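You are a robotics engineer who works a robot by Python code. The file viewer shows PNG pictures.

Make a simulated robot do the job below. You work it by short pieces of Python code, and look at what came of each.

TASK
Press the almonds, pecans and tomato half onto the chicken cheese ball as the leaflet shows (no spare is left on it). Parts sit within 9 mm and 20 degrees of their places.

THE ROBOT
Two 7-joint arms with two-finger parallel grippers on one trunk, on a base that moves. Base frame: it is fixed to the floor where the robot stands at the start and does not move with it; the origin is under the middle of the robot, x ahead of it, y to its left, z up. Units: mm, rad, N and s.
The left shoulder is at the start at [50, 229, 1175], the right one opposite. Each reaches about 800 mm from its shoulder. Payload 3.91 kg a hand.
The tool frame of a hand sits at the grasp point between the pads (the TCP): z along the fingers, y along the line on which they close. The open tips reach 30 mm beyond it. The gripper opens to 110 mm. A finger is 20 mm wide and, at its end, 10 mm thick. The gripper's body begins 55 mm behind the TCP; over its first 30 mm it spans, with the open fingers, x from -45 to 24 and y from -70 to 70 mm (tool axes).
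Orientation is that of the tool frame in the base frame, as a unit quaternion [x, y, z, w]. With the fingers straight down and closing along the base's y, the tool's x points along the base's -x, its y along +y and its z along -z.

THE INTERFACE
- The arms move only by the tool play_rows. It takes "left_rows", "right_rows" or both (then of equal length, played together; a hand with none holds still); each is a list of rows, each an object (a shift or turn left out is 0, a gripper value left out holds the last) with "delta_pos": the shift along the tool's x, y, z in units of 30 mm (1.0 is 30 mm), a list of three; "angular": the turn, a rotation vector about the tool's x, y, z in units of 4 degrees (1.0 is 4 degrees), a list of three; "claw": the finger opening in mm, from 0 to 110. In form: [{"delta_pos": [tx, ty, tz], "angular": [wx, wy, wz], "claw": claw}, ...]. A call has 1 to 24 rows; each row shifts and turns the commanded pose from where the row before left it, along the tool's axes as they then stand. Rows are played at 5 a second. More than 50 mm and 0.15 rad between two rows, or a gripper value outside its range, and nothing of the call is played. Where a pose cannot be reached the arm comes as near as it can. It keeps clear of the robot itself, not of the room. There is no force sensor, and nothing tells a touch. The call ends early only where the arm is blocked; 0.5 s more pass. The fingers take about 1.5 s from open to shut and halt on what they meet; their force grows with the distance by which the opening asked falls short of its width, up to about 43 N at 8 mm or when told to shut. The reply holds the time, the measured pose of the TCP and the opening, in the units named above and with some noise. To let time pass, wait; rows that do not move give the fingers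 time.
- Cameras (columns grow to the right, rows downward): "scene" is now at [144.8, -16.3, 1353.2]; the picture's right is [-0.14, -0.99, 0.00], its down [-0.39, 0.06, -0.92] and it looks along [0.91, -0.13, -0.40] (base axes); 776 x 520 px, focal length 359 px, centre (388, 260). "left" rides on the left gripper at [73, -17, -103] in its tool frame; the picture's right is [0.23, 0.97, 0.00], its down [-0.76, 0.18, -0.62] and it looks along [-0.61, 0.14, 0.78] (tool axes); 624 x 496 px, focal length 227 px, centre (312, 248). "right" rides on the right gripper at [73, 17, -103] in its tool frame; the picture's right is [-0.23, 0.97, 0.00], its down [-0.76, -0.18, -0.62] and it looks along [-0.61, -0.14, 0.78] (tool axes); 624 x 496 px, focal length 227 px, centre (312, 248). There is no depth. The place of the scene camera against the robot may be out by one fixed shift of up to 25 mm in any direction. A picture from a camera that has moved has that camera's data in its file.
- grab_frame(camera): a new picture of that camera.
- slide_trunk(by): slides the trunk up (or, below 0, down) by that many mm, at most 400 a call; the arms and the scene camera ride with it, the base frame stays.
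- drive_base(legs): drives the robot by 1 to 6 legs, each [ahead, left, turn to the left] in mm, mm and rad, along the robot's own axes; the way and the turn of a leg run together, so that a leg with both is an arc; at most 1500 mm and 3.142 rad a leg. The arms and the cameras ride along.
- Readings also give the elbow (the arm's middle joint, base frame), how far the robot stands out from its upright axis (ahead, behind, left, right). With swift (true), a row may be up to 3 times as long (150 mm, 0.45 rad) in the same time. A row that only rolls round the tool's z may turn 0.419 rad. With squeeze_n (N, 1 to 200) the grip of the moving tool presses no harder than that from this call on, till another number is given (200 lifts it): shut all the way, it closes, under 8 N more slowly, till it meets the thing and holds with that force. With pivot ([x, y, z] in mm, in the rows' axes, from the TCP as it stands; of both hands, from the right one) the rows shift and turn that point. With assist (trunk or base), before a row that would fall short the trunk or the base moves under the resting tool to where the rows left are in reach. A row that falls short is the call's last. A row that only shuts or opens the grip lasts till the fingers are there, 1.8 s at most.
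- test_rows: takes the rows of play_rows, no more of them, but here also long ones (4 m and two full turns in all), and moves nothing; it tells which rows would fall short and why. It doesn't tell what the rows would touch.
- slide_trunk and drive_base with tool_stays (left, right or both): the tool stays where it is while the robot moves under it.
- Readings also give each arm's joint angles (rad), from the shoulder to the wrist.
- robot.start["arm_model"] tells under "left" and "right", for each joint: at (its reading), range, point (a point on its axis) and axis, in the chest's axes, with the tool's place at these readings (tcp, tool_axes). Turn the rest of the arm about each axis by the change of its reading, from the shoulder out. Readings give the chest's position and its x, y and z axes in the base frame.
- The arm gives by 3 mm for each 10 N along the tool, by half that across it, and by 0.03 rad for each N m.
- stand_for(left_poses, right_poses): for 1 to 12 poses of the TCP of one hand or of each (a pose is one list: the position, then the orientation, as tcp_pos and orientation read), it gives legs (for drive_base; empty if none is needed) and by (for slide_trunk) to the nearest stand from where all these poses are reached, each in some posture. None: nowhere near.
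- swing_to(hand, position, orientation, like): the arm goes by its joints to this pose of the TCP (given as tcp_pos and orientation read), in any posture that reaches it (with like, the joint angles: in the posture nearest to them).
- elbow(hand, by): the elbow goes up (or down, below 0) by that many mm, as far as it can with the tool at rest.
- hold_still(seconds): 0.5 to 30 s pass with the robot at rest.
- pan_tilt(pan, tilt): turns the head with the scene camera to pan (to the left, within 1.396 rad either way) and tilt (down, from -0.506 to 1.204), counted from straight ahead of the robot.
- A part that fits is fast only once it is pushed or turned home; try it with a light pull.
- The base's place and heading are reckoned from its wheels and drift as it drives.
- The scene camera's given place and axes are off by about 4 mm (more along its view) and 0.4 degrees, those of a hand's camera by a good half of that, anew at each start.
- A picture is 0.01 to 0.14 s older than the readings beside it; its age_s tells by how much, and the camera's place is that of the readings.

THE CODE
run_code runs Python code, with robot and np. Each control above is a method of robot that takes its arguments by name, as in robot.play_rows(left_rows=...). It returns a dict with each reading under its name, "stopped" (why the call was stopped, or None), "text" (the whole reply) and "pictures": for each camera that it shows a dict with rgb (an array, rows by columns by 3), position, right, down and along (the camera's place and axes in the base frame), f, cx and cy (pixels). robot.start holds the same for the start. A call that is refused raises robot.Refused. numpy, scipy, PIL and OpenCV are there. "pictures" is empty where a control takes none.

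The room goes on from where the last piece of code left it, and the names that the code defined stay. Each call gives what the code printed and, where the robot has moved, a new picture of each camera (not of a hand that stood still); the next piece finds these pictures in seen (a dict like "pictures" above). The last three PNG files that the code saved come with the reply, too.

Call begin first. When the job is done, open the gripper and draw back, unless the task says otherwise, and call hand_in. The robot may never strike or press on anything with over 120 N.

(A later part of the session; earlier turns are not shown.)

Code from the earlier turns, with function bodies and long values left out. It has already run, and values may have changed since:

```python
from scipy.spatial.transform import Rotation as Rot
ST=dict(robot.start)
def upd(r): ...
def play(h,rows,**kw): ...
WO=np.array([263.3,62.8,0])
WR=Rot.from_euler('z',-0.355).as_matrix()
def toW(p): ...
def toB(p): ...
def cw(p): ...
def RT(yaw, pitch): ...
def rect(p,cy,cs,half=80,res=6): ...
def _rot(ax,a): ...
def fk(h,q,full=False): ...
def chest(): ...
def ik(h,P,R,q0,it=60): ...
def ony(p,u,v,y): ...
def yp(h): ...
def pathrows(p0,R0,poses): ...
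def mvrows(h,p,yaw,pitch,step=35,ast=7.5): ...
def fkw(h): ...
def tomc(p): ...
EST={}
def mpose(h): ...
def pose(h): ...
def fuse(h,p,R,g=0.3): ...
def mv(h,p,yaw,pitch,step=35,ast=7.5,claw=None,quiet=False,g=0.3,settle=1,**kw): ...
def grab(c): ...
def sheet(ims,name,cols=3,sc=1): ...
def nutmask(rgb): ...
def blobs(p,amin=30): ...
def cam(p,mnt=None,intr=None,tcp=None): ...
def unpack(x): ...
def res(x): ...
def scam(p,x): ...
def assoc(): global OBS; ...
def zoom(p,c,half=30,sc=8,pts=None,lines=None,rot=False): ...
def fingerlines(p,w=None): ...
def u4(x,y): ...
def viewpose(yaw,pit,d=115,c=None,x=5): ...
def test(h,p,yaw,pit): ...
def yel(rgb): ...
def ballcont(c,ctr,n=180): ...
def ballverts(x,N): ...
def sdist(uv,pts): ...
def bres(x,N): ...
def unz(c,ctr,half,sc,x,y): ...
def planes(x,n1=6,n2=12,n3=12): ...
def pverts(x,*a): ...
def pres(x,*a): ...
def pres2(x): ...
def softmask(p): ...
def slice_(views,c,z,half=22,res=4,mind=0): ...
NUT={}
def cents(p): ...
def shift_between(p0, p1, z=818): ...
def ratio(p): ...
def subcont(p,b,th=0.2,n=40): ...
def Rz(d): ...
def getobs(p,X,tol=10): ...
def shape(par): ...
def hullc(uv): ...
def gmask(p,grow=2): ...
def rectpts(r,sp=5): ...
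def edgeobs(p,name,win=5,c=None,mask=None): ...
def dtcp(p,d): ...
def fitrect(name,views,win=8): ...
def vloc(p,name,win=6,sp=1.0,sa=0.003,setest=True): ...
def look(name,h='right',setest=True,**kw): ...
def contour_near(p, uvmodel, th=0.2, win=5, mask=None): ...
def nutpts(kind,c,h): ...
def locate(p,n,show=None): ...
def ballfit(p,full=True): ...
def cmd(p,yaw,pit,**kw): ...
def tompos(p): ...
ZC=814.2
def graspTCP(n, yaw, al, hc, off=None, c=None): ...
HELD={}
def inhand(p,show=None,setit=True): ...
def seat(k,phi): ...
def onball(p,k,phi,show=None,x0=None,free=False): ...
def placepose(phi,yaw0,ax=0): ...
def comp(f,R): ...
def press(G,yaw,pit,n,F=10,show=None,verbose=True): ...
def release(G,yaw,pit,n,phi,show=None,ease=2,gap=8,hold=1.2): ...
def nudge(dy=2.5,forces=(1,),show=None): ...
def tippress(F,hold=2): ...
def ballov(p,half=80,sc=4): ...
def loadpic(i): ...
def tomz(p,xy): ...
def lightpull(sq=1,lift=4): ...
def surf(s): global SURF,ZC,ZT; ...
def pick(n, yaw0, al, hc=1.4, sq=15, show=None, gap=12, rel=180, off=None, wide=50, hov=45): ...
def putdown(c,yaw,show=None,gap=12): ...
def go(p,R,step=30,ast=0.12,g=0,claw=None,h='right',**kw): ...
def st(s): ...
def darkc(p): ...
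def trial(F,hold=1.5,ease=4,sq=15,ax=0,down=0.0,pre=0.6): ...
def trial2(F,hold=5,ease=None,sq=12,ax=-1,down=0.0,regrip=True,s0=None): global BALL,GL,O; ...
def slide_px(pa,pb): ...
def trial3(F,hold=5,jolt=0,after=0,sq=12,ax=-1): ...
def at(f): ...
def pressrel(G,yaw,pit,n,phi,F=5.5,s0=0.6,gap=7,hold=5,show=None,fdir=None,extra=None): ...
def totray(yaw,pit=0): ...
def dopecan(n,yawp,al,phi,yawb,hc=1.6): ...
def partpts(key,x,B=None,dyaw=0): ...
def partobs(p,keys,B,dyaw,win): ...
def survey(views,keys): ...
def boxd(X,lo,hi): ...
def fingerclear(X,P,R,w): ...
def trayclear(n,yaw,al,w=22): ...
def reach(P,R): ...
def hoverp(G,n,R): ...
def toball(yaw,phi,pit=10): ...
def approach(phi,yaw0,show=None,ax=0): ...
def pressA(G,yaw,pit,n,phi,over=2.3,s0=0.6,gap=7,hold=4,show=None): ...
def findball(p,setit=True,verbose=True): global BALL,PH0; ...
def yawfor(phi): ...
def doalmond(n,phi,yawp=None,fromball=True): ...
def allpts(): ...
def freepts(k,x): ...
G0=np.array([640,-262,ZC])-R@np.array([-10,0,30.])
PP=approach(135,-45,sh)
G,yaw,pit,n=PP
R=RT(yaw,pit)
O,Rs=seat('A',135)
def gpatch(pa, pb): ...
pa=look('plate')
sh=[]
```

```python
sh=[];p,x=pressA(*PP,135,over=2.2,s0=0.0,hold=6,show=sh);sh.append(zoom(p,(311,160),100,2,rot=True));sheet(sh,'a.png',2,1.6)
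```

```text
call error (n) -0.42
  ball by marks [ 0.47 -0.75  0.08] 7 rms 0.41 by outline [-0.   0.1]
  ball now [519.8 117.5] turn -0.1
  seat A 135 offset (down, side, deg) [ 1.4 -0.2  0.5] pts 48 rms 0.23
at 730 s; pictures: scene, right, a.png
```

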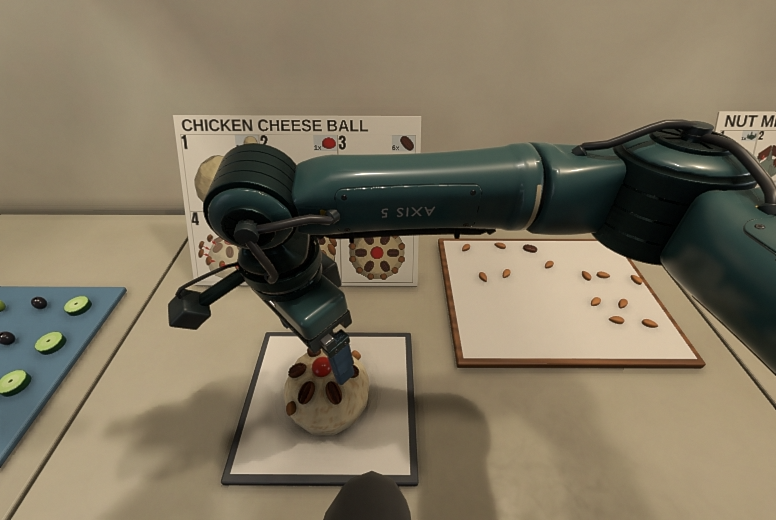

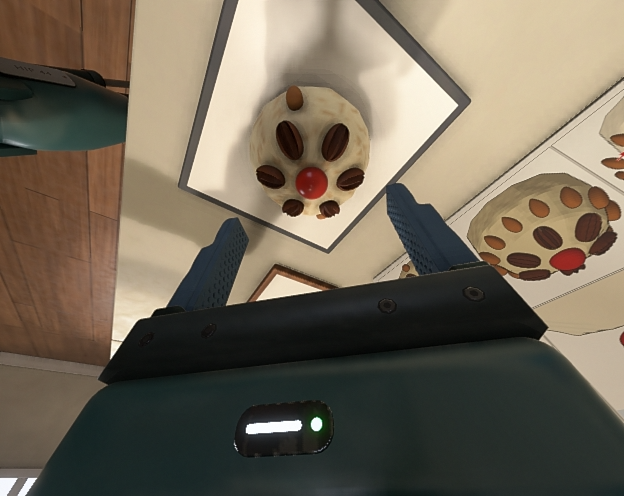

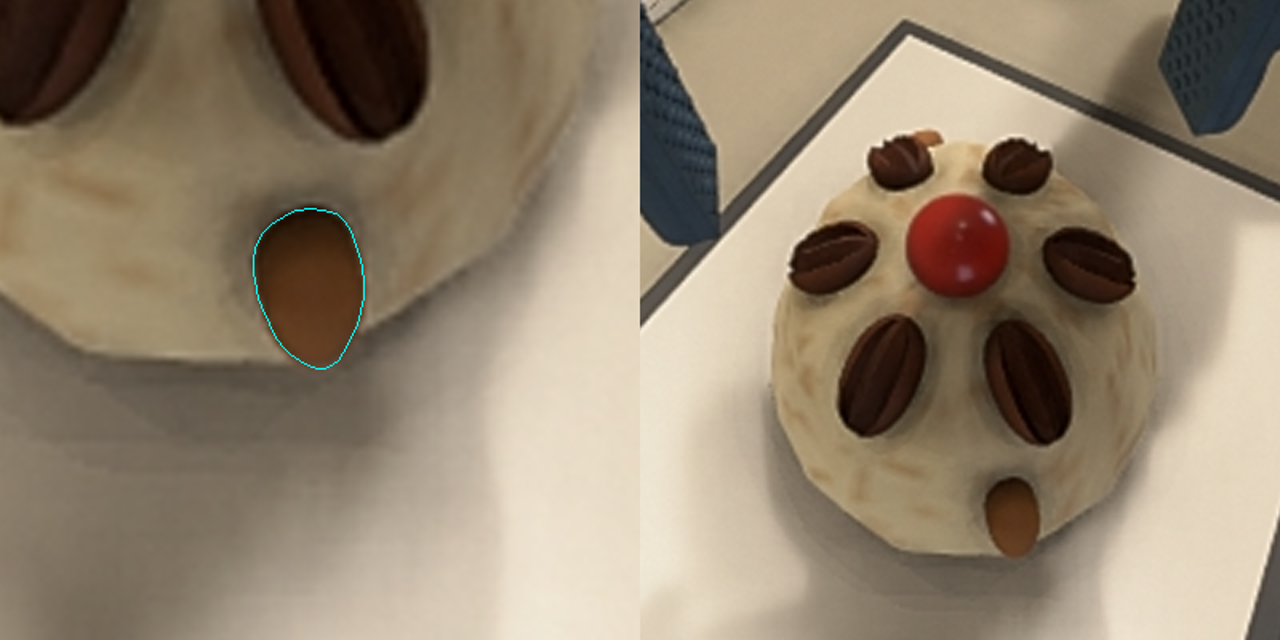

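```python
def bedpress(PP,phi,show=None):
    G,yaw,pit,n=PP;R=RT(yaw,pit);O,Rs=seat('A',phi)
    play('right',[{'claw':0}],squeeze_n=2.5);upd(robot.hold_still(seconds=0.5));look('plate')
    for tgt in (-1.9,-3.2):
        poses=[(G+s*n,R) for s in (2.2,1.0,-0.4,tgt,tgt,tgt)]
        play('right',pathrows(*pose('right'),poses));EST['right']=poses[-1];p=look('plate',setest=False,sp=3);tr=Rs.T@(p['tcp'][0]-G)
        cmd(G+4*n,yaw,pit,step=3);p=look('plate');print('  bedding touch at',tr.round(2),'open',ST['right_opening'])
        if tr[2]>tgt+1.0: break
    x=inhand(p,show,setit=False)
    if not -2.5<tr[2]<1.6 or ST['right_opening']<10.5: raise RuntimeError('odd touch')
    return pressA(*PP,phi,over=2.3,s0=tr[2],hold=6,show=show)
def doalmond(n,phi,yawp=None,fromball=True,sh=None):
    sh=[] if sh is None else sh;yawp=((NUT[n]['h']+180+270)%360-270) if yawp is None else yawp
    print(n,'->',phi,'clear',trayclear(n,yawp,50))
    if fromball: totray(yawp)
    mv('right',graspTCP(n,yawp,30,1.3)+[0,0,70],yawp,-30,quiet=True)
    p=pick(n,yawp,50,show=sh,hc=1.6,sq=10,gap=10,off=0.3,hov=35)
    if not 10.5<ST['right_opening']<13: raise RuntimeError('grip width')
    yb=yawfor(phi);toball(yb,phi);PP=approach(phi,yb);p,x=bedpress(PP,phi,sh)
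    if x is None: sheet(sh,'a.png',5);raise RuntimeError('almond not on its seat')
    return sh
sh=doalmond('A12',195);sheet(sh,'a.png',5)
sh+=doalmond('A9',15);sheet(sh,'a.png',5)
```

```text
A12 -> 195 clear (np.float64(5.6), 'A11')
  A12 at [ 649.3 -350.    78.7] changed [-0.2  1.2] -0.7 pts 48 rms 0.13 | hand corr [0.4 0.7 0.1] 81
  A12 at [ 649.1 -350.1   78.6] changed [-0.3 -0.1] -0.1 pts 48 rms 0.19 | hand corr [-0.7  0.5 -0.2] 64
  at grasp err [ 0.32 -0.44  0.29] tries 2 q [ 0.94  1.02 -1.24  0.88 -0.77  1.32 -1.84]
  gripped: open 11.3 corner height 1.88
  in hand: shift [-0.   0.4 -0. ] turn [-0.2  1.5 -1.7] pts 23 open 11.3
  in hand: shift [-0.1 -0.3 -0. ] turn [ 0.7 -0.6  1.3] pts 24 open 11.3
  elbow [ 510. -195. 1152.]
  ball outline [ 1.6 -0.1] 36
  4 mm off, err [-0.7  0.5 -0.6] 149 q [ 1.39  0.06 -1.82  2.04 -2.15  1.5  -1.35]
  bedding touch at [ 0.13 -0.12  0.56] open 11.3
  in hand: shift [ 0.2 -0.1  0. ] turn [ -0.  -11.6   1.6] pts 26 open 11.3
  call error (n) 0.58
  ball by marks [ 0.78  0.   -0.13] 8 rms 0.42 by outline [ 0.2 -0.3]
  ball now [520.1 117.4] turn -0.3
  seat A 195 offset (down, side, deg) [ 1.7 -0.2 -1.4] pts 48 rms 0.28
A9 -> 15 clear (np.float64(23.0), 'A13')
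  A9 at [ 743.1 -430.1   19.2] changed [0.1 3.9] -5.8 pts 48 rms 0.16 | hand corr [0.4 0.8 0.8] 127
  A9 at [ 743.2 -430.1   19.4] changed [ 0.1 -0. ] 0.2 pts 48 rms 0.18 | hand corr [0.4 0.2 0.4] 104
  at grasp err [0.21 0.33 0.24] tries 1 q [ 0.79  1.14 -1.14  1.17 -1.1   0.43 -0.83]
  gripped: open 12.2 corner height 2.21
  in hand: shift [0.3 0.3 0.1] turn [ 0.2 -3.9  0.1] pts 26 open 12.2
  in hand: shift [-0.1 -0.1  0. ] turn [ 0.8 -4.7  1. ] pts 29 open 12.2
  elbow [ 501. -154. 1129.]
  ball outline [-1.3 -0.1] 27
  4 mm off, err [ 0.6 -0.1  0.3] 147 q [ 1.31 -0.23 -1.53  0.82 -1.6   1.68  0.8 ]
  bedding touch at [-0.09  0.1  -0.71] open 11.8
  in hand: shift [1.  0.5 0.2] turn [-0.4 -4.  -1.2] pts 26 open 11.8
  call error (n) 0.4
  ball by marks [-1.63 -0.47 -0.13] 8 rms 0.5 by outline [-1.  -0.3]
  ball now [518.9 117.1] turn -0.4
  seat A 15 offset (down, side, deg) [ 1.2 -0.7  0.3] pts 48 rms 0.55
at 802 s; pictures: scene, right, a.png
```

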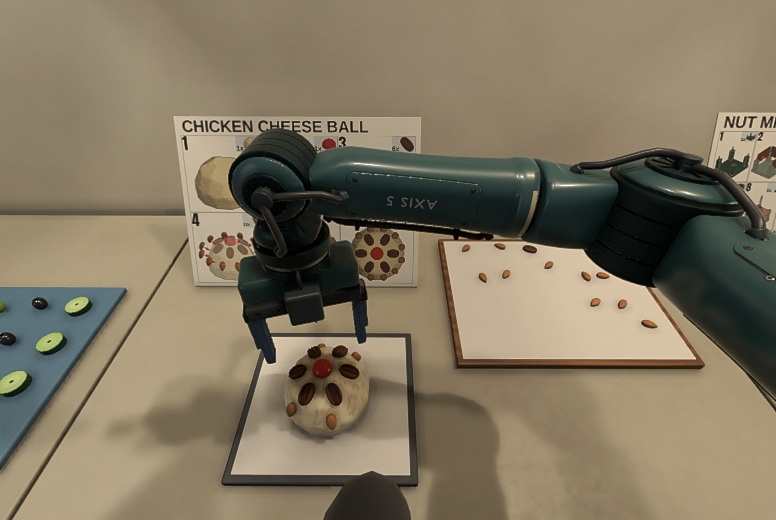

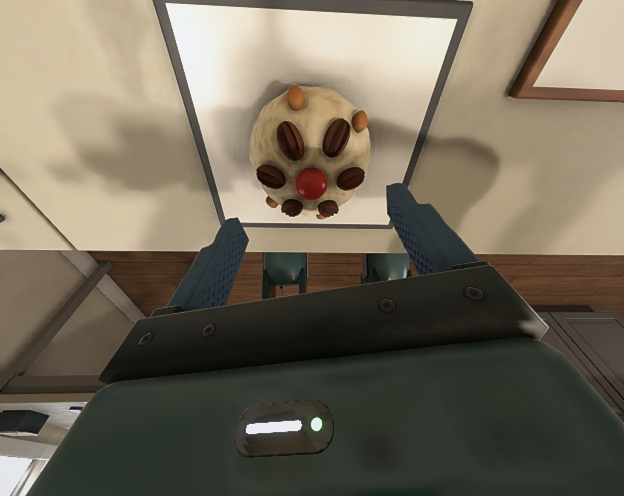

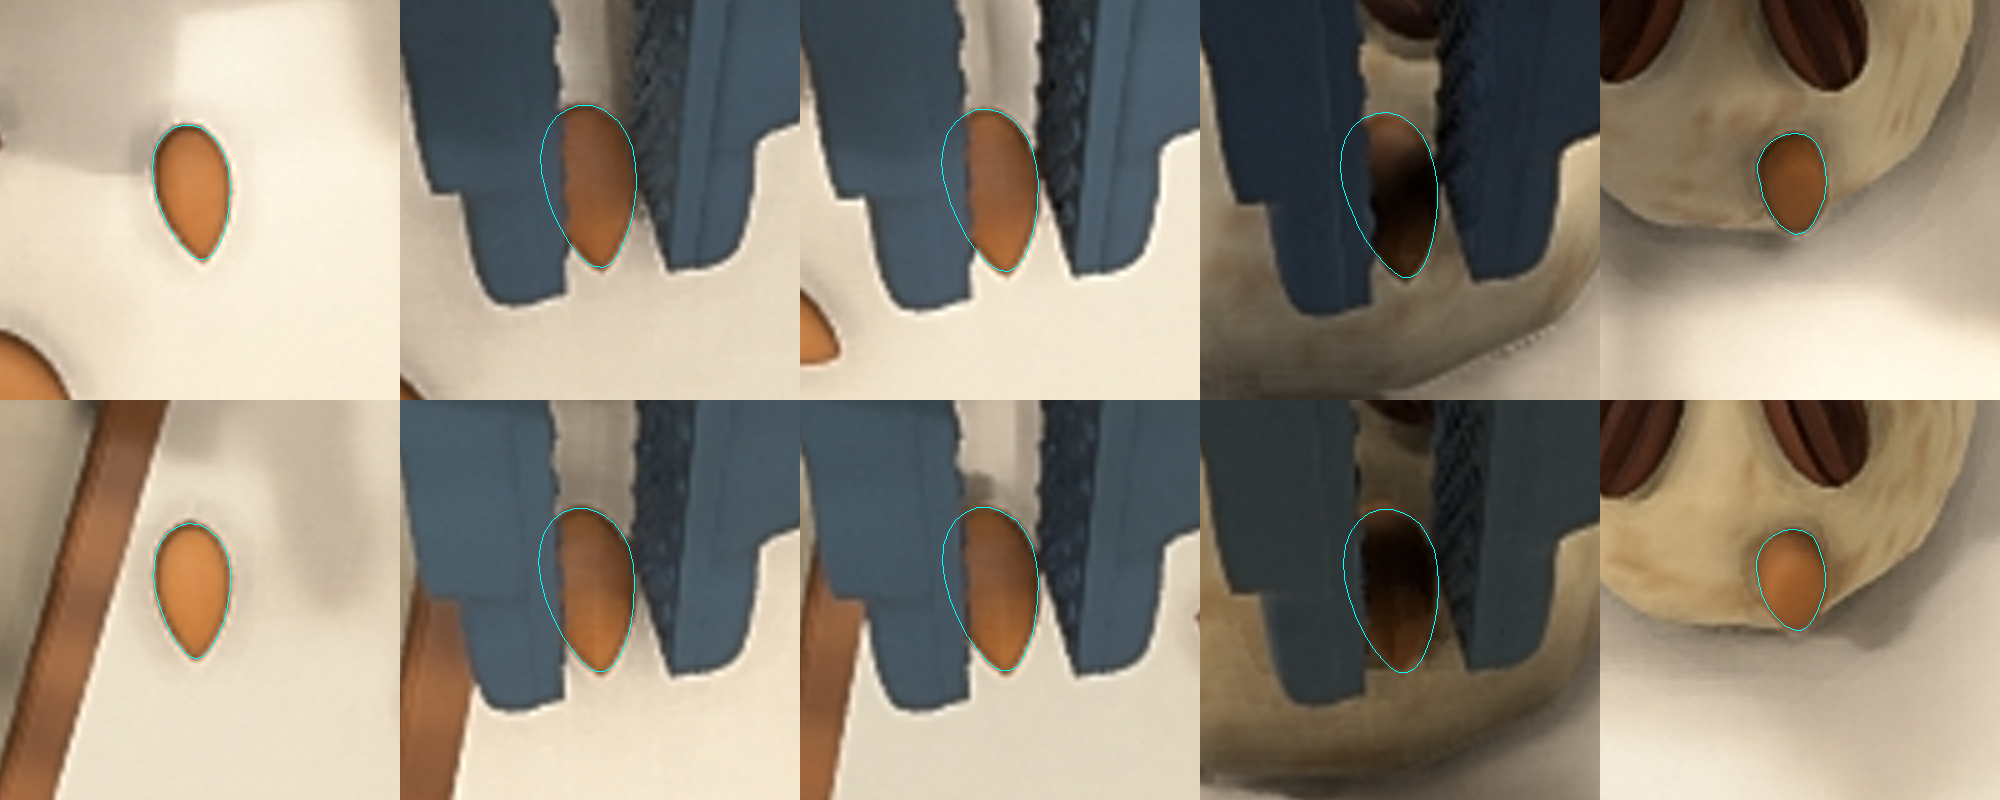

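```python
def regrip(n,rel,al,sh):
    y=(NUT[n]['h']+rel+280)%360-280;print(n,'turn first: yaw',round(y),'clear',trayclear(n,y,al))
    totray(y);mv('right',graspTCP(n,y,al,1.3)+[-10,0,70],y,-al,quiet=True)
    pick(n,y,al,hc=1.2,sq=10,gap=10,rel=rel,hov=35)
    if not 10.5<ST['right_opening']<13: raise RuntimeError('grip width')
    mv('right',[680,-230,905],y,-al,quiet=True)
    putdown([660,-225],-180 if HELD['rel']>90 else 0,sh,gap=10)
    mv('right',[650,-225,910],-180,-10,quiet=True)
def full(n,phi,rel,al):
    sh=[];regrip(n,rel,al,None);return doalmond(n,phi,yawp=-180,fromball=False,sh=sh)
sh=full('A10',255,180,0);sheet(sh,'a.png',5)
sh+=full('A11',75,180,0);sheet(sh,'a.png',5)
```

```text
A10 turn first: yaw -54 clear (np.float64(14.3), 'A11')
  A10 at [ 688.6 -332.4  127.3] changed [-0.7 -0.2] 1.1 pts 48 rms 0.16 | hand corr [-0.  -0.1  0.4] 48
  A10 at [ 689.2 -332.4  126.7] changed [0.6 0. ] -0.6 pts 48 rms 0.27 | hand corr [ 0.9  0.2 -0.2] 45
  at grasp err [-0.27  0.14  0.24] tries 1 q [ 1.26  0.84 -1.51  1.16 -1.7   1.32 -1.88]
  gripped: open 11.6 corner height 1.15
  in hand: shift [-0.3  0.2  0. ] turn [-0.6  3.   0.9] pts 27 open 11.6
  in hand: shift [ 0.1 -0.  -0.1] turn [-0.2 -1.9  0.5] pts 29 open 11.6
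  set down err [-0.1 -0.2  0.1]
  A10 at [ 659.9 -225.2    0.7] changed [-0.1 -0.2] 0.7 pts 48 rms 0.24 | hand corr [0.  0.1 0.1] 76
A10 -> 255 clear (np.float64(83.0), 'A3')
right at [ 640.4 -224.5  880.8] err [-0.1  0.9  3.1] ang 2.17 open 49.5 q [ 0.99  1.11 -1.48  2.07 -2.86  0.98  1.37] cz 1174.5
  A10 at [ 660.4 -225.     0.6] changed [0.5 0.2] -0.0 pts 48 rms 0.14 | hand corr [ 1.3 -0.4  0.6] 108
right at [ 642.2 -225.4  880.3] err [ 1.3 -0.2 23.6] ang 2.2 open 49.5 q [ 0.79  1.09 -1.24  2.06 -2.86  1.    1.25] cz 1174.7
time_s: 830.1
left_tcp_pos: [866.2, 307.2, 1099.5]
left_orientation: [0.175, 0.985, -0.001, 0.0]
left_opening: 109.9
left_joint angles: [1.976, 1.513, -1.585, 2.053, -1.36, 1.904, -2.562]
left_elbow: [681.5, 522.3, 1188.1]
right_tcp_pos: [787.1, -371.8, 880.3]
right_orientation: [0.901, -0.155, 0.399, 0.072]
right_opening: 49.5
right_joint angles: [0.787, 1.087, -1.243, 2.063, -2.855, 1.002, 1.248]
right_elbow: [400.3, -473.3, 1063.4]
right hand out of reach, approached as far as the arm can: row 1 (row 1: joint 5 at its end (1 is at the shoulder); short by 11.0 mm and 0.017 rad)
right joints allow a turn about the tool's z of: [2.094, -4.189]
trunk travel left (down, up): [-394.0, 109.0]
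robot x, y, heading: [413.6, 44.0, -0.353]
stands out: [523.0, 295.0, 598.0, 562.0]
chest position: [415.6, 47.6, 1174.7]
chest axes: [[0.9376, -0.3476, -0.0001], [0.3476, 0.9376, -0.0001], [0.0002, 0.0001, 1.0]]
head pan, tilt: [0.0, 0.749]
Traceback (most recent call last):
  File "code85", line 11, in full
    sh=[];regrip(n,rel,al,None);return doalmond(n,phi,yawp=-180,fromball=False,sh=sh)
                                       ~~~~~~~~^^^^^^^^^^^^^^^^^^^^^^^^^^^^^^^^^^^^^^
  File "code84", line 18, in doalmond
    p=pick(n,yawp,50,show=sh,hc=1.6,sq=10,gap=10,off=0.3,hov=35)
  File "code55", line 14, in pick
    mv('right',gp()+14*up,yw(),-al,step=16,quiet=True,g=0);p=look(SURF);locate(p,n)
    ~~^^^^^^^^^^^^^^^^^^^^^^^^^^^^^^^^^^^^^^^^^^^^^^^^^^^^
  File "code18", line 17, in mv
    if np.linalg.norm(e)>10 or a>5: print(r['text']); raise RuntimeError('fell short')
                                                      ^^^^^^^^^^^^^^^^^^^^^^^^^^^^^^^^
RuntimeError: fell short
at 830 s; pictures: scene, right
```

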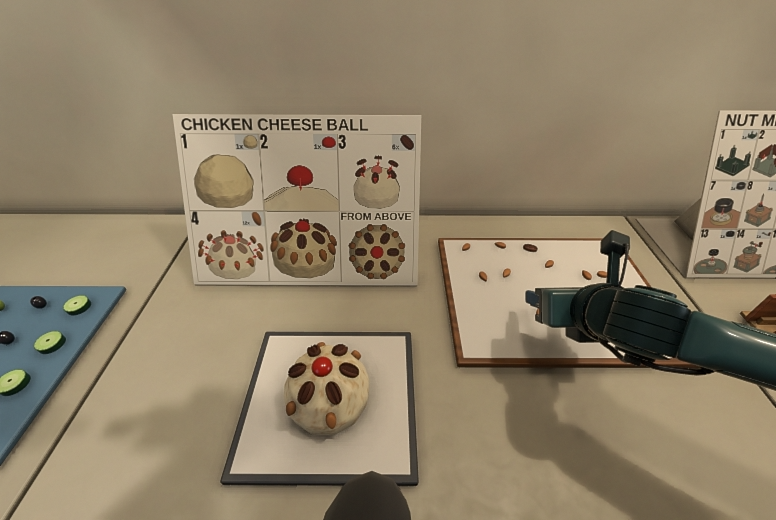

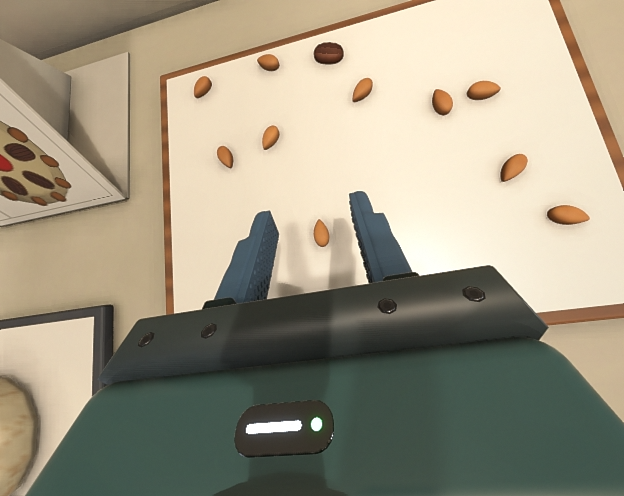

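```python
EST['right']=mpose('right');mv('right',[645,-225,920],-175,-25);look('tray')
for c_,h_ in [((660,-225),15),((660,-225),30),((700,-290),0),((700,-290),15),((690,-290),25)]:
    NUT['Ax']=dict(c=np.array(c_,float),h=h_);G=graspTCP('Ax',h_-180,50,1.6,0.3)
    print(c_,h_,test('right',G,h_-180,-50)[:120],'|',test('right',np.r_[c_,846],h_,0)[:100])
del NUT['Ax']
```

```text
right at [ 643.2 -225.1  918.8] err [-1.8 -0.1 -1.2] ang 0.42 open 49.5 q [ 1.05  1.03 -1.2   1.94 -2.16  1.27  0.83] cz 1174.7
(660, -225) 15 every row is in reach | every row is in reach
(660, -225) 30 every row is in reach | every row is in reach
(700, -290) 0 every row is in reach | every row is in reach
(700, -290) 15 every row is in reach | every row is in reach
(690, -290) 25 every row is in reach | right hand would fall short: row 11 (row 11: joint 7 at its end (1 is at the shoulder); short by 3.0
at 831 s; pictures: scene, right
```

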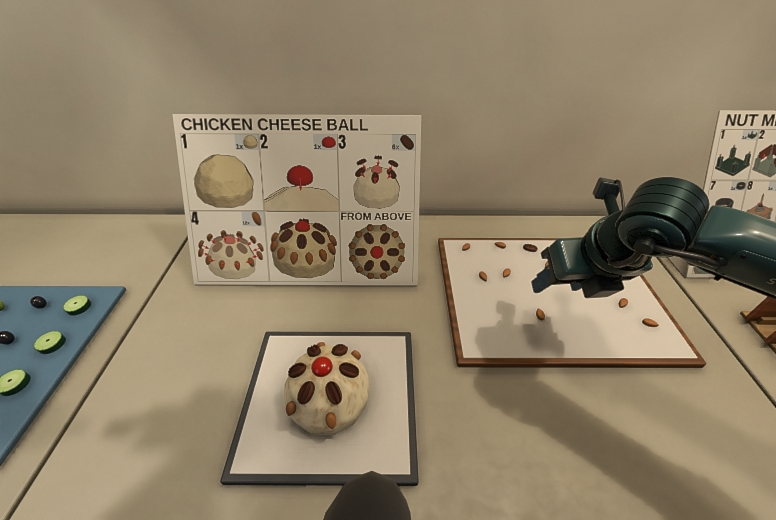

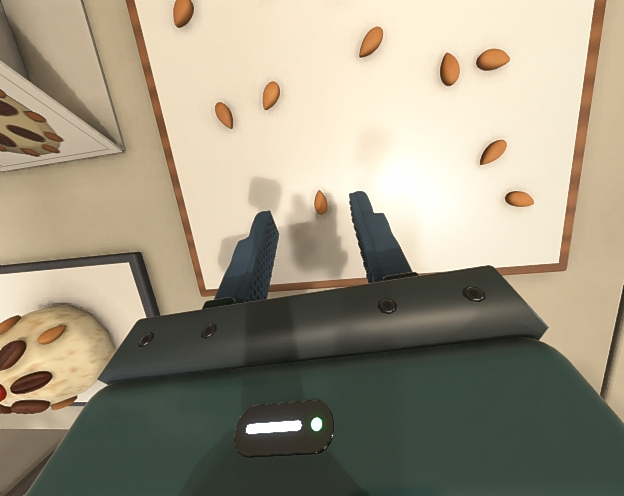

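```python
STG=np.array([700,-275.]);SH_=12
def regrip(n,rel,al,sh,fromball=True):
    y=(NUT[n]['h']+rel+280)%360-280;print(n,'turn first: yaw',round(y),'clear',trayclear(n,y,al))
    if fromball: totray(y)
    mv('right',graspTCP(n,y,al,1.3)+[-10,0,70],y,-al,quiet=True)
    pick(n,y,al,hc=1.2,sq=10,gap=10,rel=rel,hov=35)
    if not 10.5<ST['right_opening']<13: raise RuntimeError('grip width')
    mv('right',[*STG,905],y,-al,quiet=True)
    putdown(STG,SH_-180 if HELD['rel']>90 else SH_,sh,gap=10)
    mv('right',[STG[0]-10,STG[1],910],SH_-180,-10,quiet=True)
def full(n,phi,rel,al,fromball=True):
    sh=[];regrip(n,rel,al,None,fromball);return doalmond(n,phi,yawp=SH_-180,fromball=False,sh=sh)
sh=full('A10',255,180,0,False);sheet(sh,'a.png',5)
sh+=full('A11',75,180,0);sheet(sh,'a.png',5)
```

```text
A10 turn first: yaw -179 clear (np.float64(82.3), 'A3')
  A10 at [ 659.9 -224.9    1. ] changed [-0.5  0.1] 0.4 pts 48 rms 0.27 | hand corr [ 0.4 -0.3 -0.5] 72
  A10 at [ 659.4 -224.5    0.8] changed [-0.4  0.4] -0.2 pts 48 rms 0.23 | hand corr [-0.4  0.9 -0.1] 44
  at grasp err [ 0.14  0.01 -0.15] tries 1 q [ 1.07  0.77 -1.26  1.46 -1.92  1.48  0.64]
  gripped: open 12.0 corner height 0.85
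  in hand: shift [0.1 0.2 0. ] turn [-0.3 10.4  1.1] pts 30 open 12.0
  in hand: shift [ 0.5 -0.1 -0.1] turn [ 0.4 -0.6 -0.1] pts 30 open 12.0
  set down err [-0.  -0.3  1.1]
  A10 at [ 700.1 -274.9   11.8] changed [0.1 0.1] -0.2 pts 48 rms 0.22 | hand corr [-0.2 -0.2  0.2] 69
A10 -> 255 clear (np.float64(41.6), 'A13')
  A10 at [ 700.4 -274.6   11.9] changed [0.3 0.3] 0.1 pts 48 rms 0.16 | hand corr [0.5 0.4 1. ] 135
  A10 at [ 700.5 -274.6   12. ] changed [0.1 0. ] 0.1 pts 48 rms 0.18 | hand corr [-0.3 -0.1 -0.5] 144
  at grasp err [ 0.52 -0.34  0.12] tries 1 q [ 0.67  1.12 -1.13  1.77 -2.67  0.54  0.87]
  gripped: open 11.6 corner height 1.92
  in hand: shift [-0.1  0.2  0. ] turn [ 0.5 -3.9  0.5] pts 24 open 11.6
  in hand: shift [-0.2 -0.1  0. ] turn [ 0.8 -3.8  1.2] pts 24 open 11.6
  elbow [ 500. -247. 1125.]
  ball outline [0.8 1.6] 34
  4 mm off, err [-0.1 -0.3  0. ] 142 q [ 1.22  0.46 -1.59  2.03 -2.01  1.26 -2.85]
  bedding touch at [ 0.3  -0.19  0.12] open 12.2
  in hand: shift [0.3 0.4 0.2] turn [  0.  -16.   -4.7] pts 26 open 12.2
  call error (n) 0.2
  ball by marks [0.6  0.88 0.18] 8 rms 0.43 by outline [0.3 0.2]
  ball now [519.4 117.5] turn -0.2
  seat A 255 offset (down, side, deg) [ 1.9  0.  -1.5] pts 48 rms 0.31
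A11 turn first: yaw -47 clear (np.float64(15.6), 'A13')
  A11 at [ 684.5 -377.9  135.4] changed [-0.8  0.2] 2.4 pts 48 rms 0.21 | hand corr [ 0.5  0.5 -0.7] 56
  A11 at [ 684.8 -377.8  135.7] changed [0.2 0. ] 0.3 pts 48 rms 0.15 | hand corr [0.8 0.7 0.7] 45
  at grasp err [-0.26 -0.24  0.02] tries 3 q [ 1.21  0.89 -1.41  1.09 -1.72  1.36 -2.17]
  gripped: open 11.7 corner height 1.03
  in hand: shift [-0.2  0.2  0. ] turn [-0.4  5.  -0.2] pts 26 open 11.7
  in hand: shift [ 0.3 -0.1 -0.1] turn [-0.1 -2.8 -0.4] pts 28 open 11.7
  set down err [0.  0.4 0.1]
  A11 at [ 700.2 -273.9   12.7] changed [0.2 1.1] 0.7 pts 48 rms 0.24 | hand corr [ 0.4  0.6 -0.4] 67
A11 -> 75 clear (np.float64(42.3), 'A13')
  A11 at [ 701.1 -273.9   12.6] changed [ 0.9 -0. ] -0.1 pts 48 rms 0.16 | hand corr [0.7 0.1 0.6] 136
  A11 at [ 701.1 -274.    12.5] changed [-0.  -0.1] -0.0 pts 48 rms 0.16 | hand corr [ 0.  -0.8 -0. ] 143
  at grasp err [ 0.01 -0.35  0.27] tries 4 q [ 0.74  1.13 -1.22  1.76 -2.68  0.52  0.91]
  gripped: open 11.7 corner height 1.84
  in hand: shift [0.1 0.2 0. ] turn [ 0.2 -3.2  0.7] pts 24 open 11.7
  in hand: shift [-0.1 -0.1  0. ] turn [ 0.9 -3.5  1.2] pts 26 open 11.7
  elbow [ 499. -113. 1144.]
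right at [540.4 192.1 930.4] err [ -3.7 -15.5  13.2] ang 2.19 open 11.7 q [ 1.43 -0.41 -1.62  0.95 -1.66  1.77  0.06] cz 1175.6
time_s: 930.9
left_tcp_pos: [866.1, 307.3, 1099.6]
left_orientation: [0.175, 0.985, -0.001, 0.0]
left_opening: 109.9
left_joint angles: [1.974, 1.515, -1.587, 2.054, -1.361, 1.901, -2.562]
left_elbow: [682.1, 522.8, 1191.3]
right_tcp_pos: [836.8, 55.1, 930.4]
right_orientation: [0.881, 0.454, -0.118, 0.062]
right_opening: 11.7
right_joint angles: [1.433, -0.41, -1.618, 0.946, -1.665, 1.77, 0.056]
right_elbow: [689.4, -147.5, 1135.1]
right hand out of reach, approached as far as the arm can: row 4 (row 4: joint 2 at its end (1 is at the shoulder); short by 19.0 mm and 0.035 rad)
right joints allow a turn about the tool's z of: [2.967, -2.967]
trunk travel left (down, up): [-394.0, 109.0]
robot x, y, heading: [413.6, 43.9, -0.353]
stands out: [459.0, 295.0, 598.0, 295.0]
chest position: [415.1, 47.0, 1175.6]
chest axes: [[0.9376, -0.3477, 0.0], [0.3477, 0.9376, -0.0002], [0.0, 0.0002, 1.0]]
head pan, tilt: [0.0, 0.749]
Traceback (most recent call last):
  File "code87", line 13, in full
    sh=[];regrip(n,rel,al,None,fromball);return doalmond(n,phi,yawp=SH_-180,fromball=False,sh=sh)
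                                                ~~~~~~~~^^^^^^^^^^^^^^^^^^^^^^^^^^^^^^^^^^^^^^^^^
  File "code84", line 20, in doalmond
    yb=yawfor(phi);toball(yb,phi);PP=approach(phi,yb);p,x=bedpress(PP,phi,sh)
                                     ~~~~~~~~^^^^^^^^
  File "code74", line 4, in approach
    mv('right',hoverp(G,n,R),yaw,pit,quiet=True,step=25);p=look('plate');b,nb=ballfit(p,False);print('  ball outline',b[:2].round(1),nb)
    ~~^^^^^^^^^^^^^^^^^^^^^^^^^^^^^^^^^^^^^^^^^^^^^^^^^^
  File "code18", line 17, in mv
    if np.linalg.norm(e)>10 or a>5: print(r['text']); raise RuntimeError('fell short')
                                                      ^^^^^^^^^^^^^^^^^^^^^^^^^^^^^^^^
RuntimeError: fell short
at 931 s; pictures: scene, right, a.png
```

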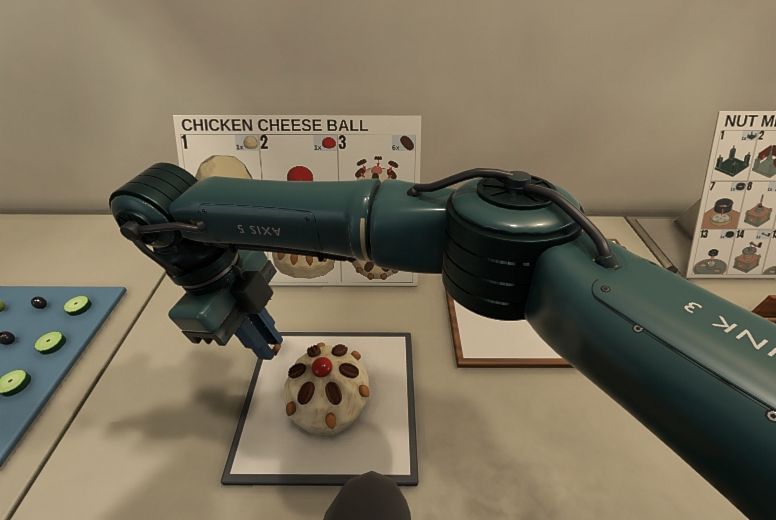

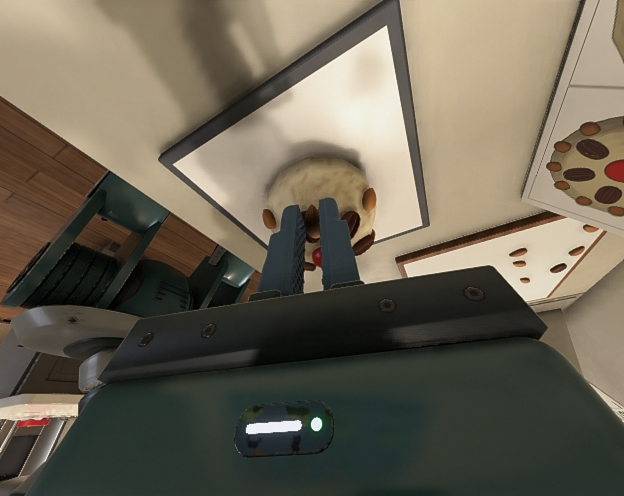

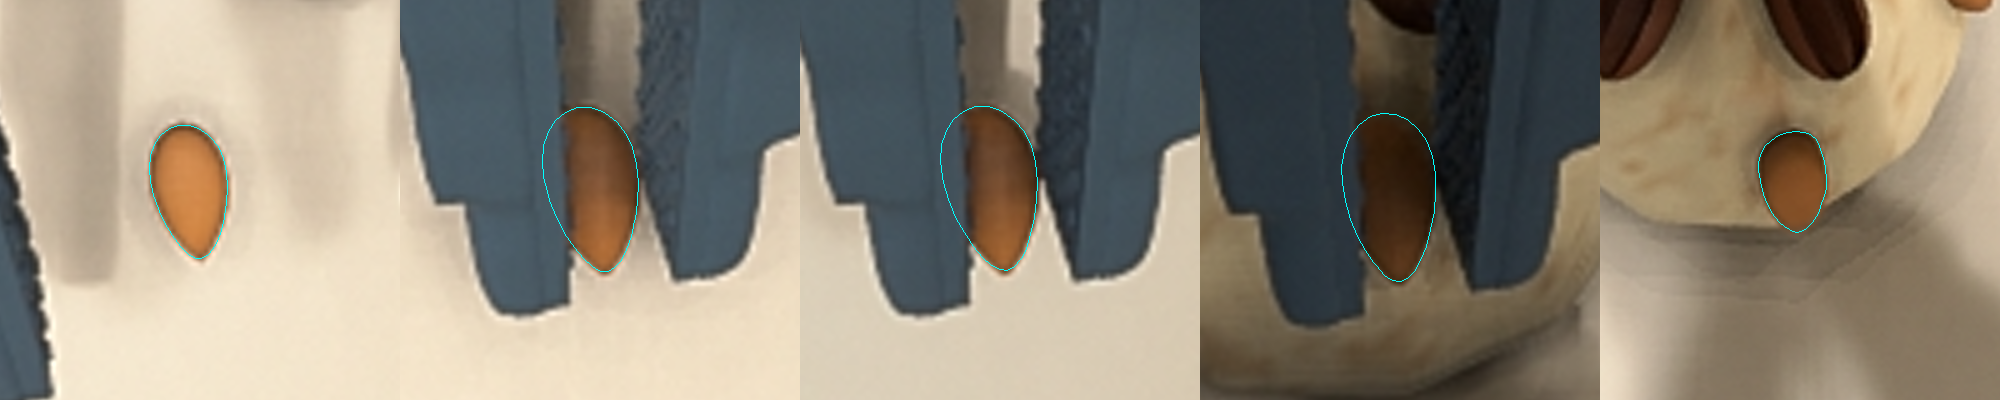

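```python
EST['right']=mpose('right');mv('right',[520,110,985],-105,0,quiet=True)
def rebase(name,poses):
    global WO,WR
    ds=[]
    for k,(P,yaw,pit) in enumerate(poses):
        EST['right']=mpose('right') if k==0 else EST['right']
        mv('right',P,yaw,pit,quiet=True,g=0.5);p=grab('right');P0_,R0_=p['tcp'];vloc(p,name,win=14,sp=15,sa=0.02,setest=False);vloc(p,name,win=4,sp=5,sa=0.01,setest=False)
        P1_,R1_=p['tcp'];dy=Rot.from_matrix(R1_@R0_.T).as_rotvec()[2];ds.append(np.r_[P0_,P1_-P0_,dy]);print('  off',(P1_-P0_).round(1),round(np.degrees(dy),2),p['n'])
    m=np.mean(ds,0);Q=Rz(np.degrees(m[6]));P0_=m[:3];P1_=P0_+[m[3],m[4],0]
    Pb=toB(P0_);Pe=toB(EST['right'][0]);Re=WR@EST['right'][1]
    WR=WR@Q.T;WO=Pb-WR@P1_;EST['right']=(toW(Pe),WR.T@Re)
r=upd(robot.drive_base(legs=[[0,70,0]]));print(r['stopped'],toW(ST['chest position']))
EST['right']=mpose('right')
rebase('plate',[([520,125,975],-105,0),([520,120,975],-45,0),([520,120,975],-165,0)])
mv('right',[525,140,970],-105,10,quiet=True);p=look('plate');print(p['d'])
G,yaw,pit,n=placepose(75,-105);print(test('right',hoverp(G,n,RT(yaw,pit))+[0,0,10],yaw,pit))
```

```text
None [ 148.129  108.77  1175.9  ]
  off [-0.6  0.6 -0. ] -0.01 140
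  off [ 0.2  0.2 -0.1] 0.08 135
  off [ 0.4 -0.6 -0.3] 0.19 167
[ 0.437 -0.254  0.037 -0.002 -0.002  0.001]
every row is in reach
at 943 s; pictures: scene, right, left
```

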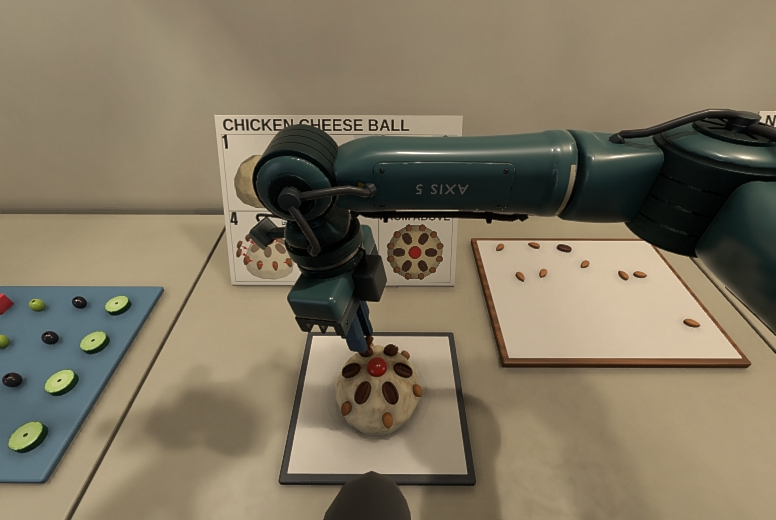

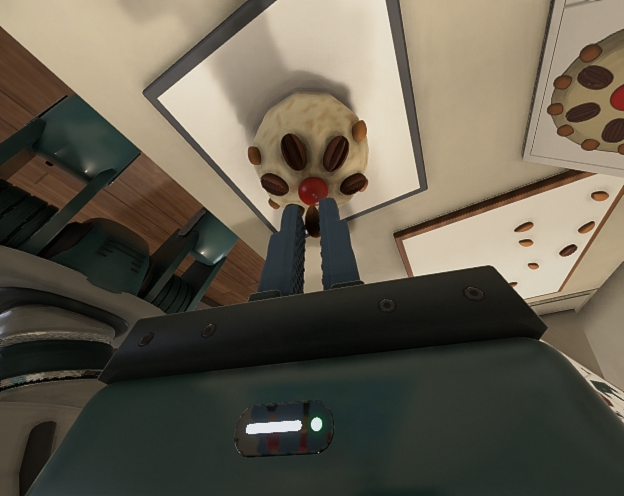

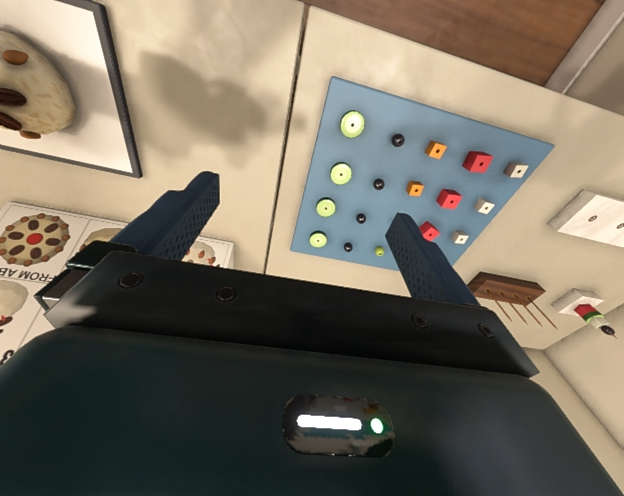

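```python
sh=[];PP=approach(75,-105);p,x=bedpress(PP,75,sh);sheet(sh,'b.png',2)
assert x is not None
STG=np.array([695,-205.])
sh=full('A3',105,180,0);sheet(sh,'a.png',5)
```

```text
ball outline [nan nan] 11
  4 mm off, err [ 0.3 -0.3  0.1] 142 q [ 1.4  -0.18 -1.73  1.24 -1.65  1.69  0.13]
  bedding touch at [-0.15 -0.69 -0.25] open 11.9
  in hand: shift [0.7 0.1 0.1] turn [ 0.7 -5.4  0.5] pts 27 open 11.9
  call error (n) -0.28
  ball by marks [-0.63 -1.77  0.04] 8 rms 0.44 by outline [-0.4 -0.5]
  ball now [518.9 116.2] turn -0.2
  seat A 75 offset (down, side, deg) [1.2 0.  0.6] pts 48 rms 0.28
A3 turn first: yaw -34 clear (np.float64(21.7), 'A2')
  A3 at [ 758.1 -191.9  143.2] changed [-0.7 -0.5] -2.4 pts 48 rms 0.2 | hand corr [-1.   0.5  0.2] 54
  A3 at [ 758.3 -191.8  143.8] changed [0.2 0.1] 0.6 pts 48 rms 0.22 | hand corr [ 0.6  0.2 -0.1] 49
  at grasp err [ 0.02 -0.33 -0.21] tries 1 q [ 1.32  0.49 -1.56  0.74 -1.64  1.34 -2.25]
  gripped: open 11.7 corner height 1.37
  in hand: shift [-0.2  0.3  0. ] turn [-0.8  4.  -0.2] pts 27 open 11.7
  in hand: shift [ 0.4 -0.1 -0.1] turn [ 0.3 -0.8 -0.1] pts 28 open 11.7
  set down err [ 0.   0.7 -0. ]
  A3 at [ 694.8 -204.3   12.1] changed [-0.2  0.7] 0.1 pts 48 rms 0.2 | hand corr [0.  0.3 0.1] 55
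A3 -> 105 clear (np.float64(53.0), 'A2')
  A3 at [ 695.8 -204.1   12.2] changed [1.  0.1] 0.1 pts 48 rms 0.15 | hand corr [0.4 0.3 0.7] 87
  A3 at [ 695.6 -203.7   12. ] changed [-0.2  0.4] -0.2 pts 48 rms 0.19 | hand corr [-0.5  0.4 -0.2] 85
  at grasp err [-0.08 -0.01 -0.11] tries 1 q [ 0.91  1.16 -1.44  1.79 -2.78  0.5   1.1 ]
  gripped: open 11.9 corner height 1.37
  in hand: shift [-0.2  0.2  0. ] turn [ 0.1 -3.2  0.1] pts 24 open 11.9
  in hand: shift [-0.1 -0.1 -0. ] turn [ 0.7 -4.4  0.6] pts 26 open 11.9
  elbow [ 508. -118. 1167.]
  ball outline [nan nan] 11
  4 mm off, err [-0.5 -0.3  0.1] 137 q [ 1.45 -0.16 -1.8   1.49 -1.72  1.66 -0.15]
  bedding touch at [-0.48 -0.06  0.28] open 12.0
  in hand: shift [0.2 0.  0.1] turn [  0.  -15.9  -2.7] pts 28 open 12.0
  call error (n) -0.5
  ball by marks [-0.07 -1.52  0.06] 9 rms 0.44 by outline [ 0.2 -0.9]
  ball now [518.7 115.2] turn -0.1
  seat A 105 offset (down, side, deg) [ 1.4 -1.  -0.9] pts 48 rms 0.23
at 1013 s; pictures: scene, right, b.png, a.png
```

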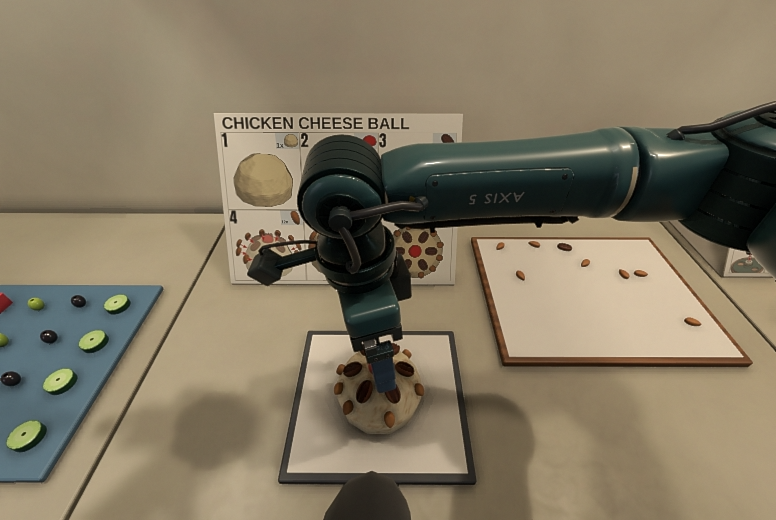

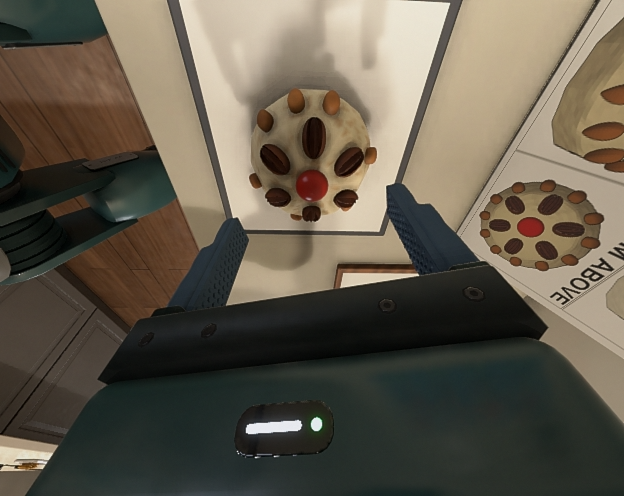

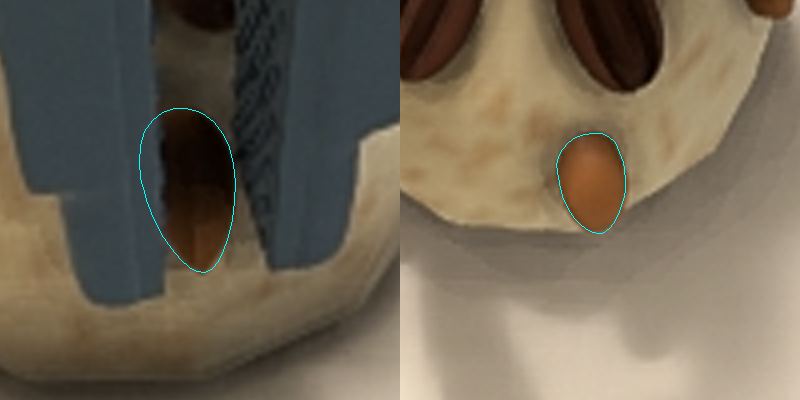

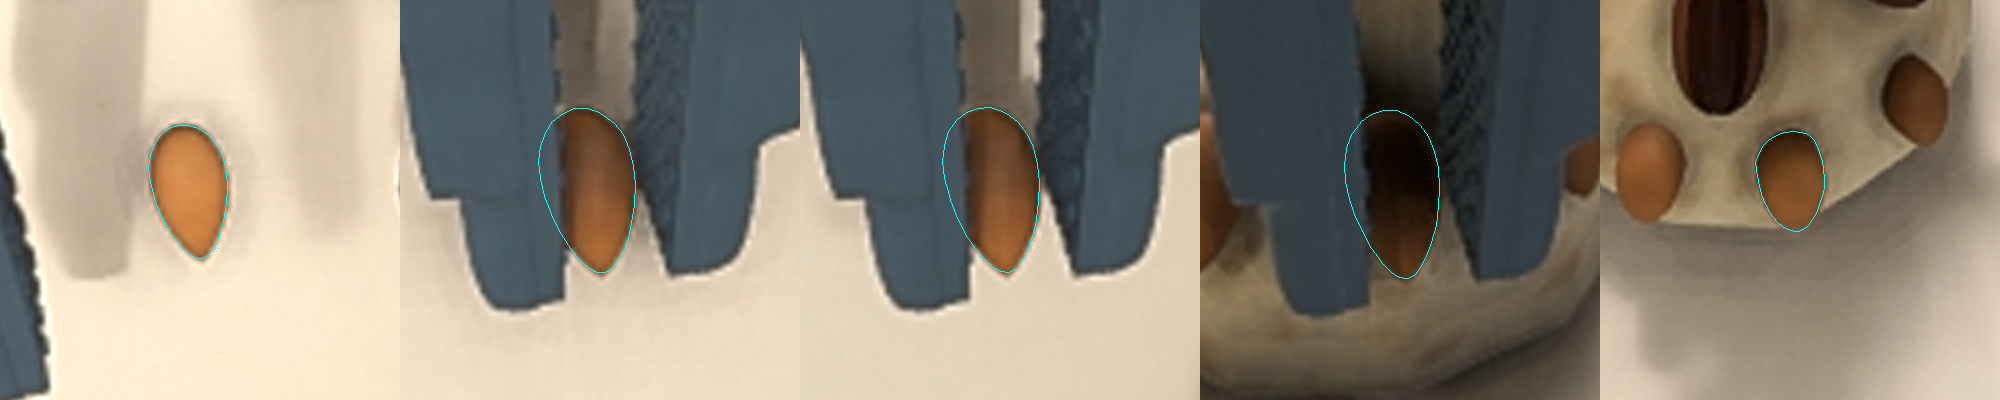

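```python
STG=np.array([705,-210.]);SH_=14
sh=full('A2',45,0,0);sheet(sh,'a.png',5)
mv('right',[520,110,990],-105,0,quiet=True)
r=upd(robot.drive_base(legs=[[0,-70,0]]));print(r['stopped'],toW(ST['chest position']));EST['right']=mpose('right')
rebase('plate',[([520,115,975],-105,0),([520,115,975],-45,0),([520,115,975],-165,0)])
p=look('plate');findball(p,False)
```

```text
A2 turn first: yaw -156 clear (np.float64(63.7), 'A5')
  A2 at [ 748.8 -146.  -161.4] changed [-1.3 -0.7] -5.6 pts 48 rms 0.12 | hand corr [0.1 0.3 0.8] 54
  A2 at [ 748.7 -145.9 -161.2] changed [-0.  0.] 0.2 pts 48 rms 0.32 | hand corr [-0.2 -0.5  0.5] 37
  at grasp err [-0.   -0.07  0.41] tries 2 q [ 1.32  0.46 -1.57  0.85 -1.67  1.34  0.07]
  gripped: open 11.6 corner height 1.62
  in hand: shift [ 0.5 -0.1  0. ] turn [-0.1 -3.1  0.8] pts 22 open 11.6
  in hand: shift [ 0.2  0.3 -0.1] turn [ 0.3  4.1 -0.8] pts 26 open 11.6
  set down err [0.3 0.8 0.3]
  A2 at [ 705.9 -209.8   13.4] changed [0.9 0.2] -0.6 pts 48 rms 0.27 | hand corr [-0.3 -0.4  0.2] 61
A2 -> 45 clear (np.float64(72.3), 'A4')
  A2 at [ 705.  -209.8   13.9] changed [-1. -0.] 0.6 pts 48 rms 0.14 | hand corr [0.3 0.4 0.8] 86
  A2 at [ 704.5 -209.9   13.7] changed [-0.5 -0. ] -0.2 pts 48 rms 0.18 | hand corr [-0.4  0.1 -0.4] 84
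  at grasp err [ 0.19 -0.01  0.25] tries 1 q [ 0.96  1.15 -1.48  1.72 -2.68  0.43  0.99]
  gripped: open 11.8 corner height 1.98
  in hand: shift [-0.3  0.3  0.1] turn [ 0.6 -4.3  0.3] pts 25 open 11.8
  in hand: shift [-0.2 -0.1 -0. ] turn [ 0.6 -1.3  0.4] pts 26 open 11.8
  elbow [ 509. -129. 1170.]
  ball outline [-0.8 -0.9] 34
  4 mm off, err [-0.1  0.  -0.5] 141 q [ 1.42 -0.12 -1.74  1.11 -1.51  1.64  0.45]
  bedding touch at [ 0.49  0.05 -0.02] open 12.2
  in hand: shift [0.4 0.2 0.3] turn [ -0.2 -16.8  -2.9] pts 29 open 12.2
  call error (n) -0.42
  ball by marks [-0.46 -0.01  0.16] 9 rms 0.49 by outline [-0.3  0.6]
  ball now [518.6 115.5] turn 0.0
  seat A 45 offset (down, side, deg) [ 1.  -0.1 -2. ] pts 48 rms 0.32
None [ 147.243   37.07  1175.   ]
  off [-0.2  1.2 -0.4] 0.0 159
  off [ 0.6  0.9 -0.5] -0.04 169
  off [ 1.   0.5 -0.5] 0.03 169
  ball by marks [-0.32 -0.23 -0.15] 10 rms 0.48 by outline [-0.  -0.3]
at 1085 s; pictures: scene, right, left, a.png
```

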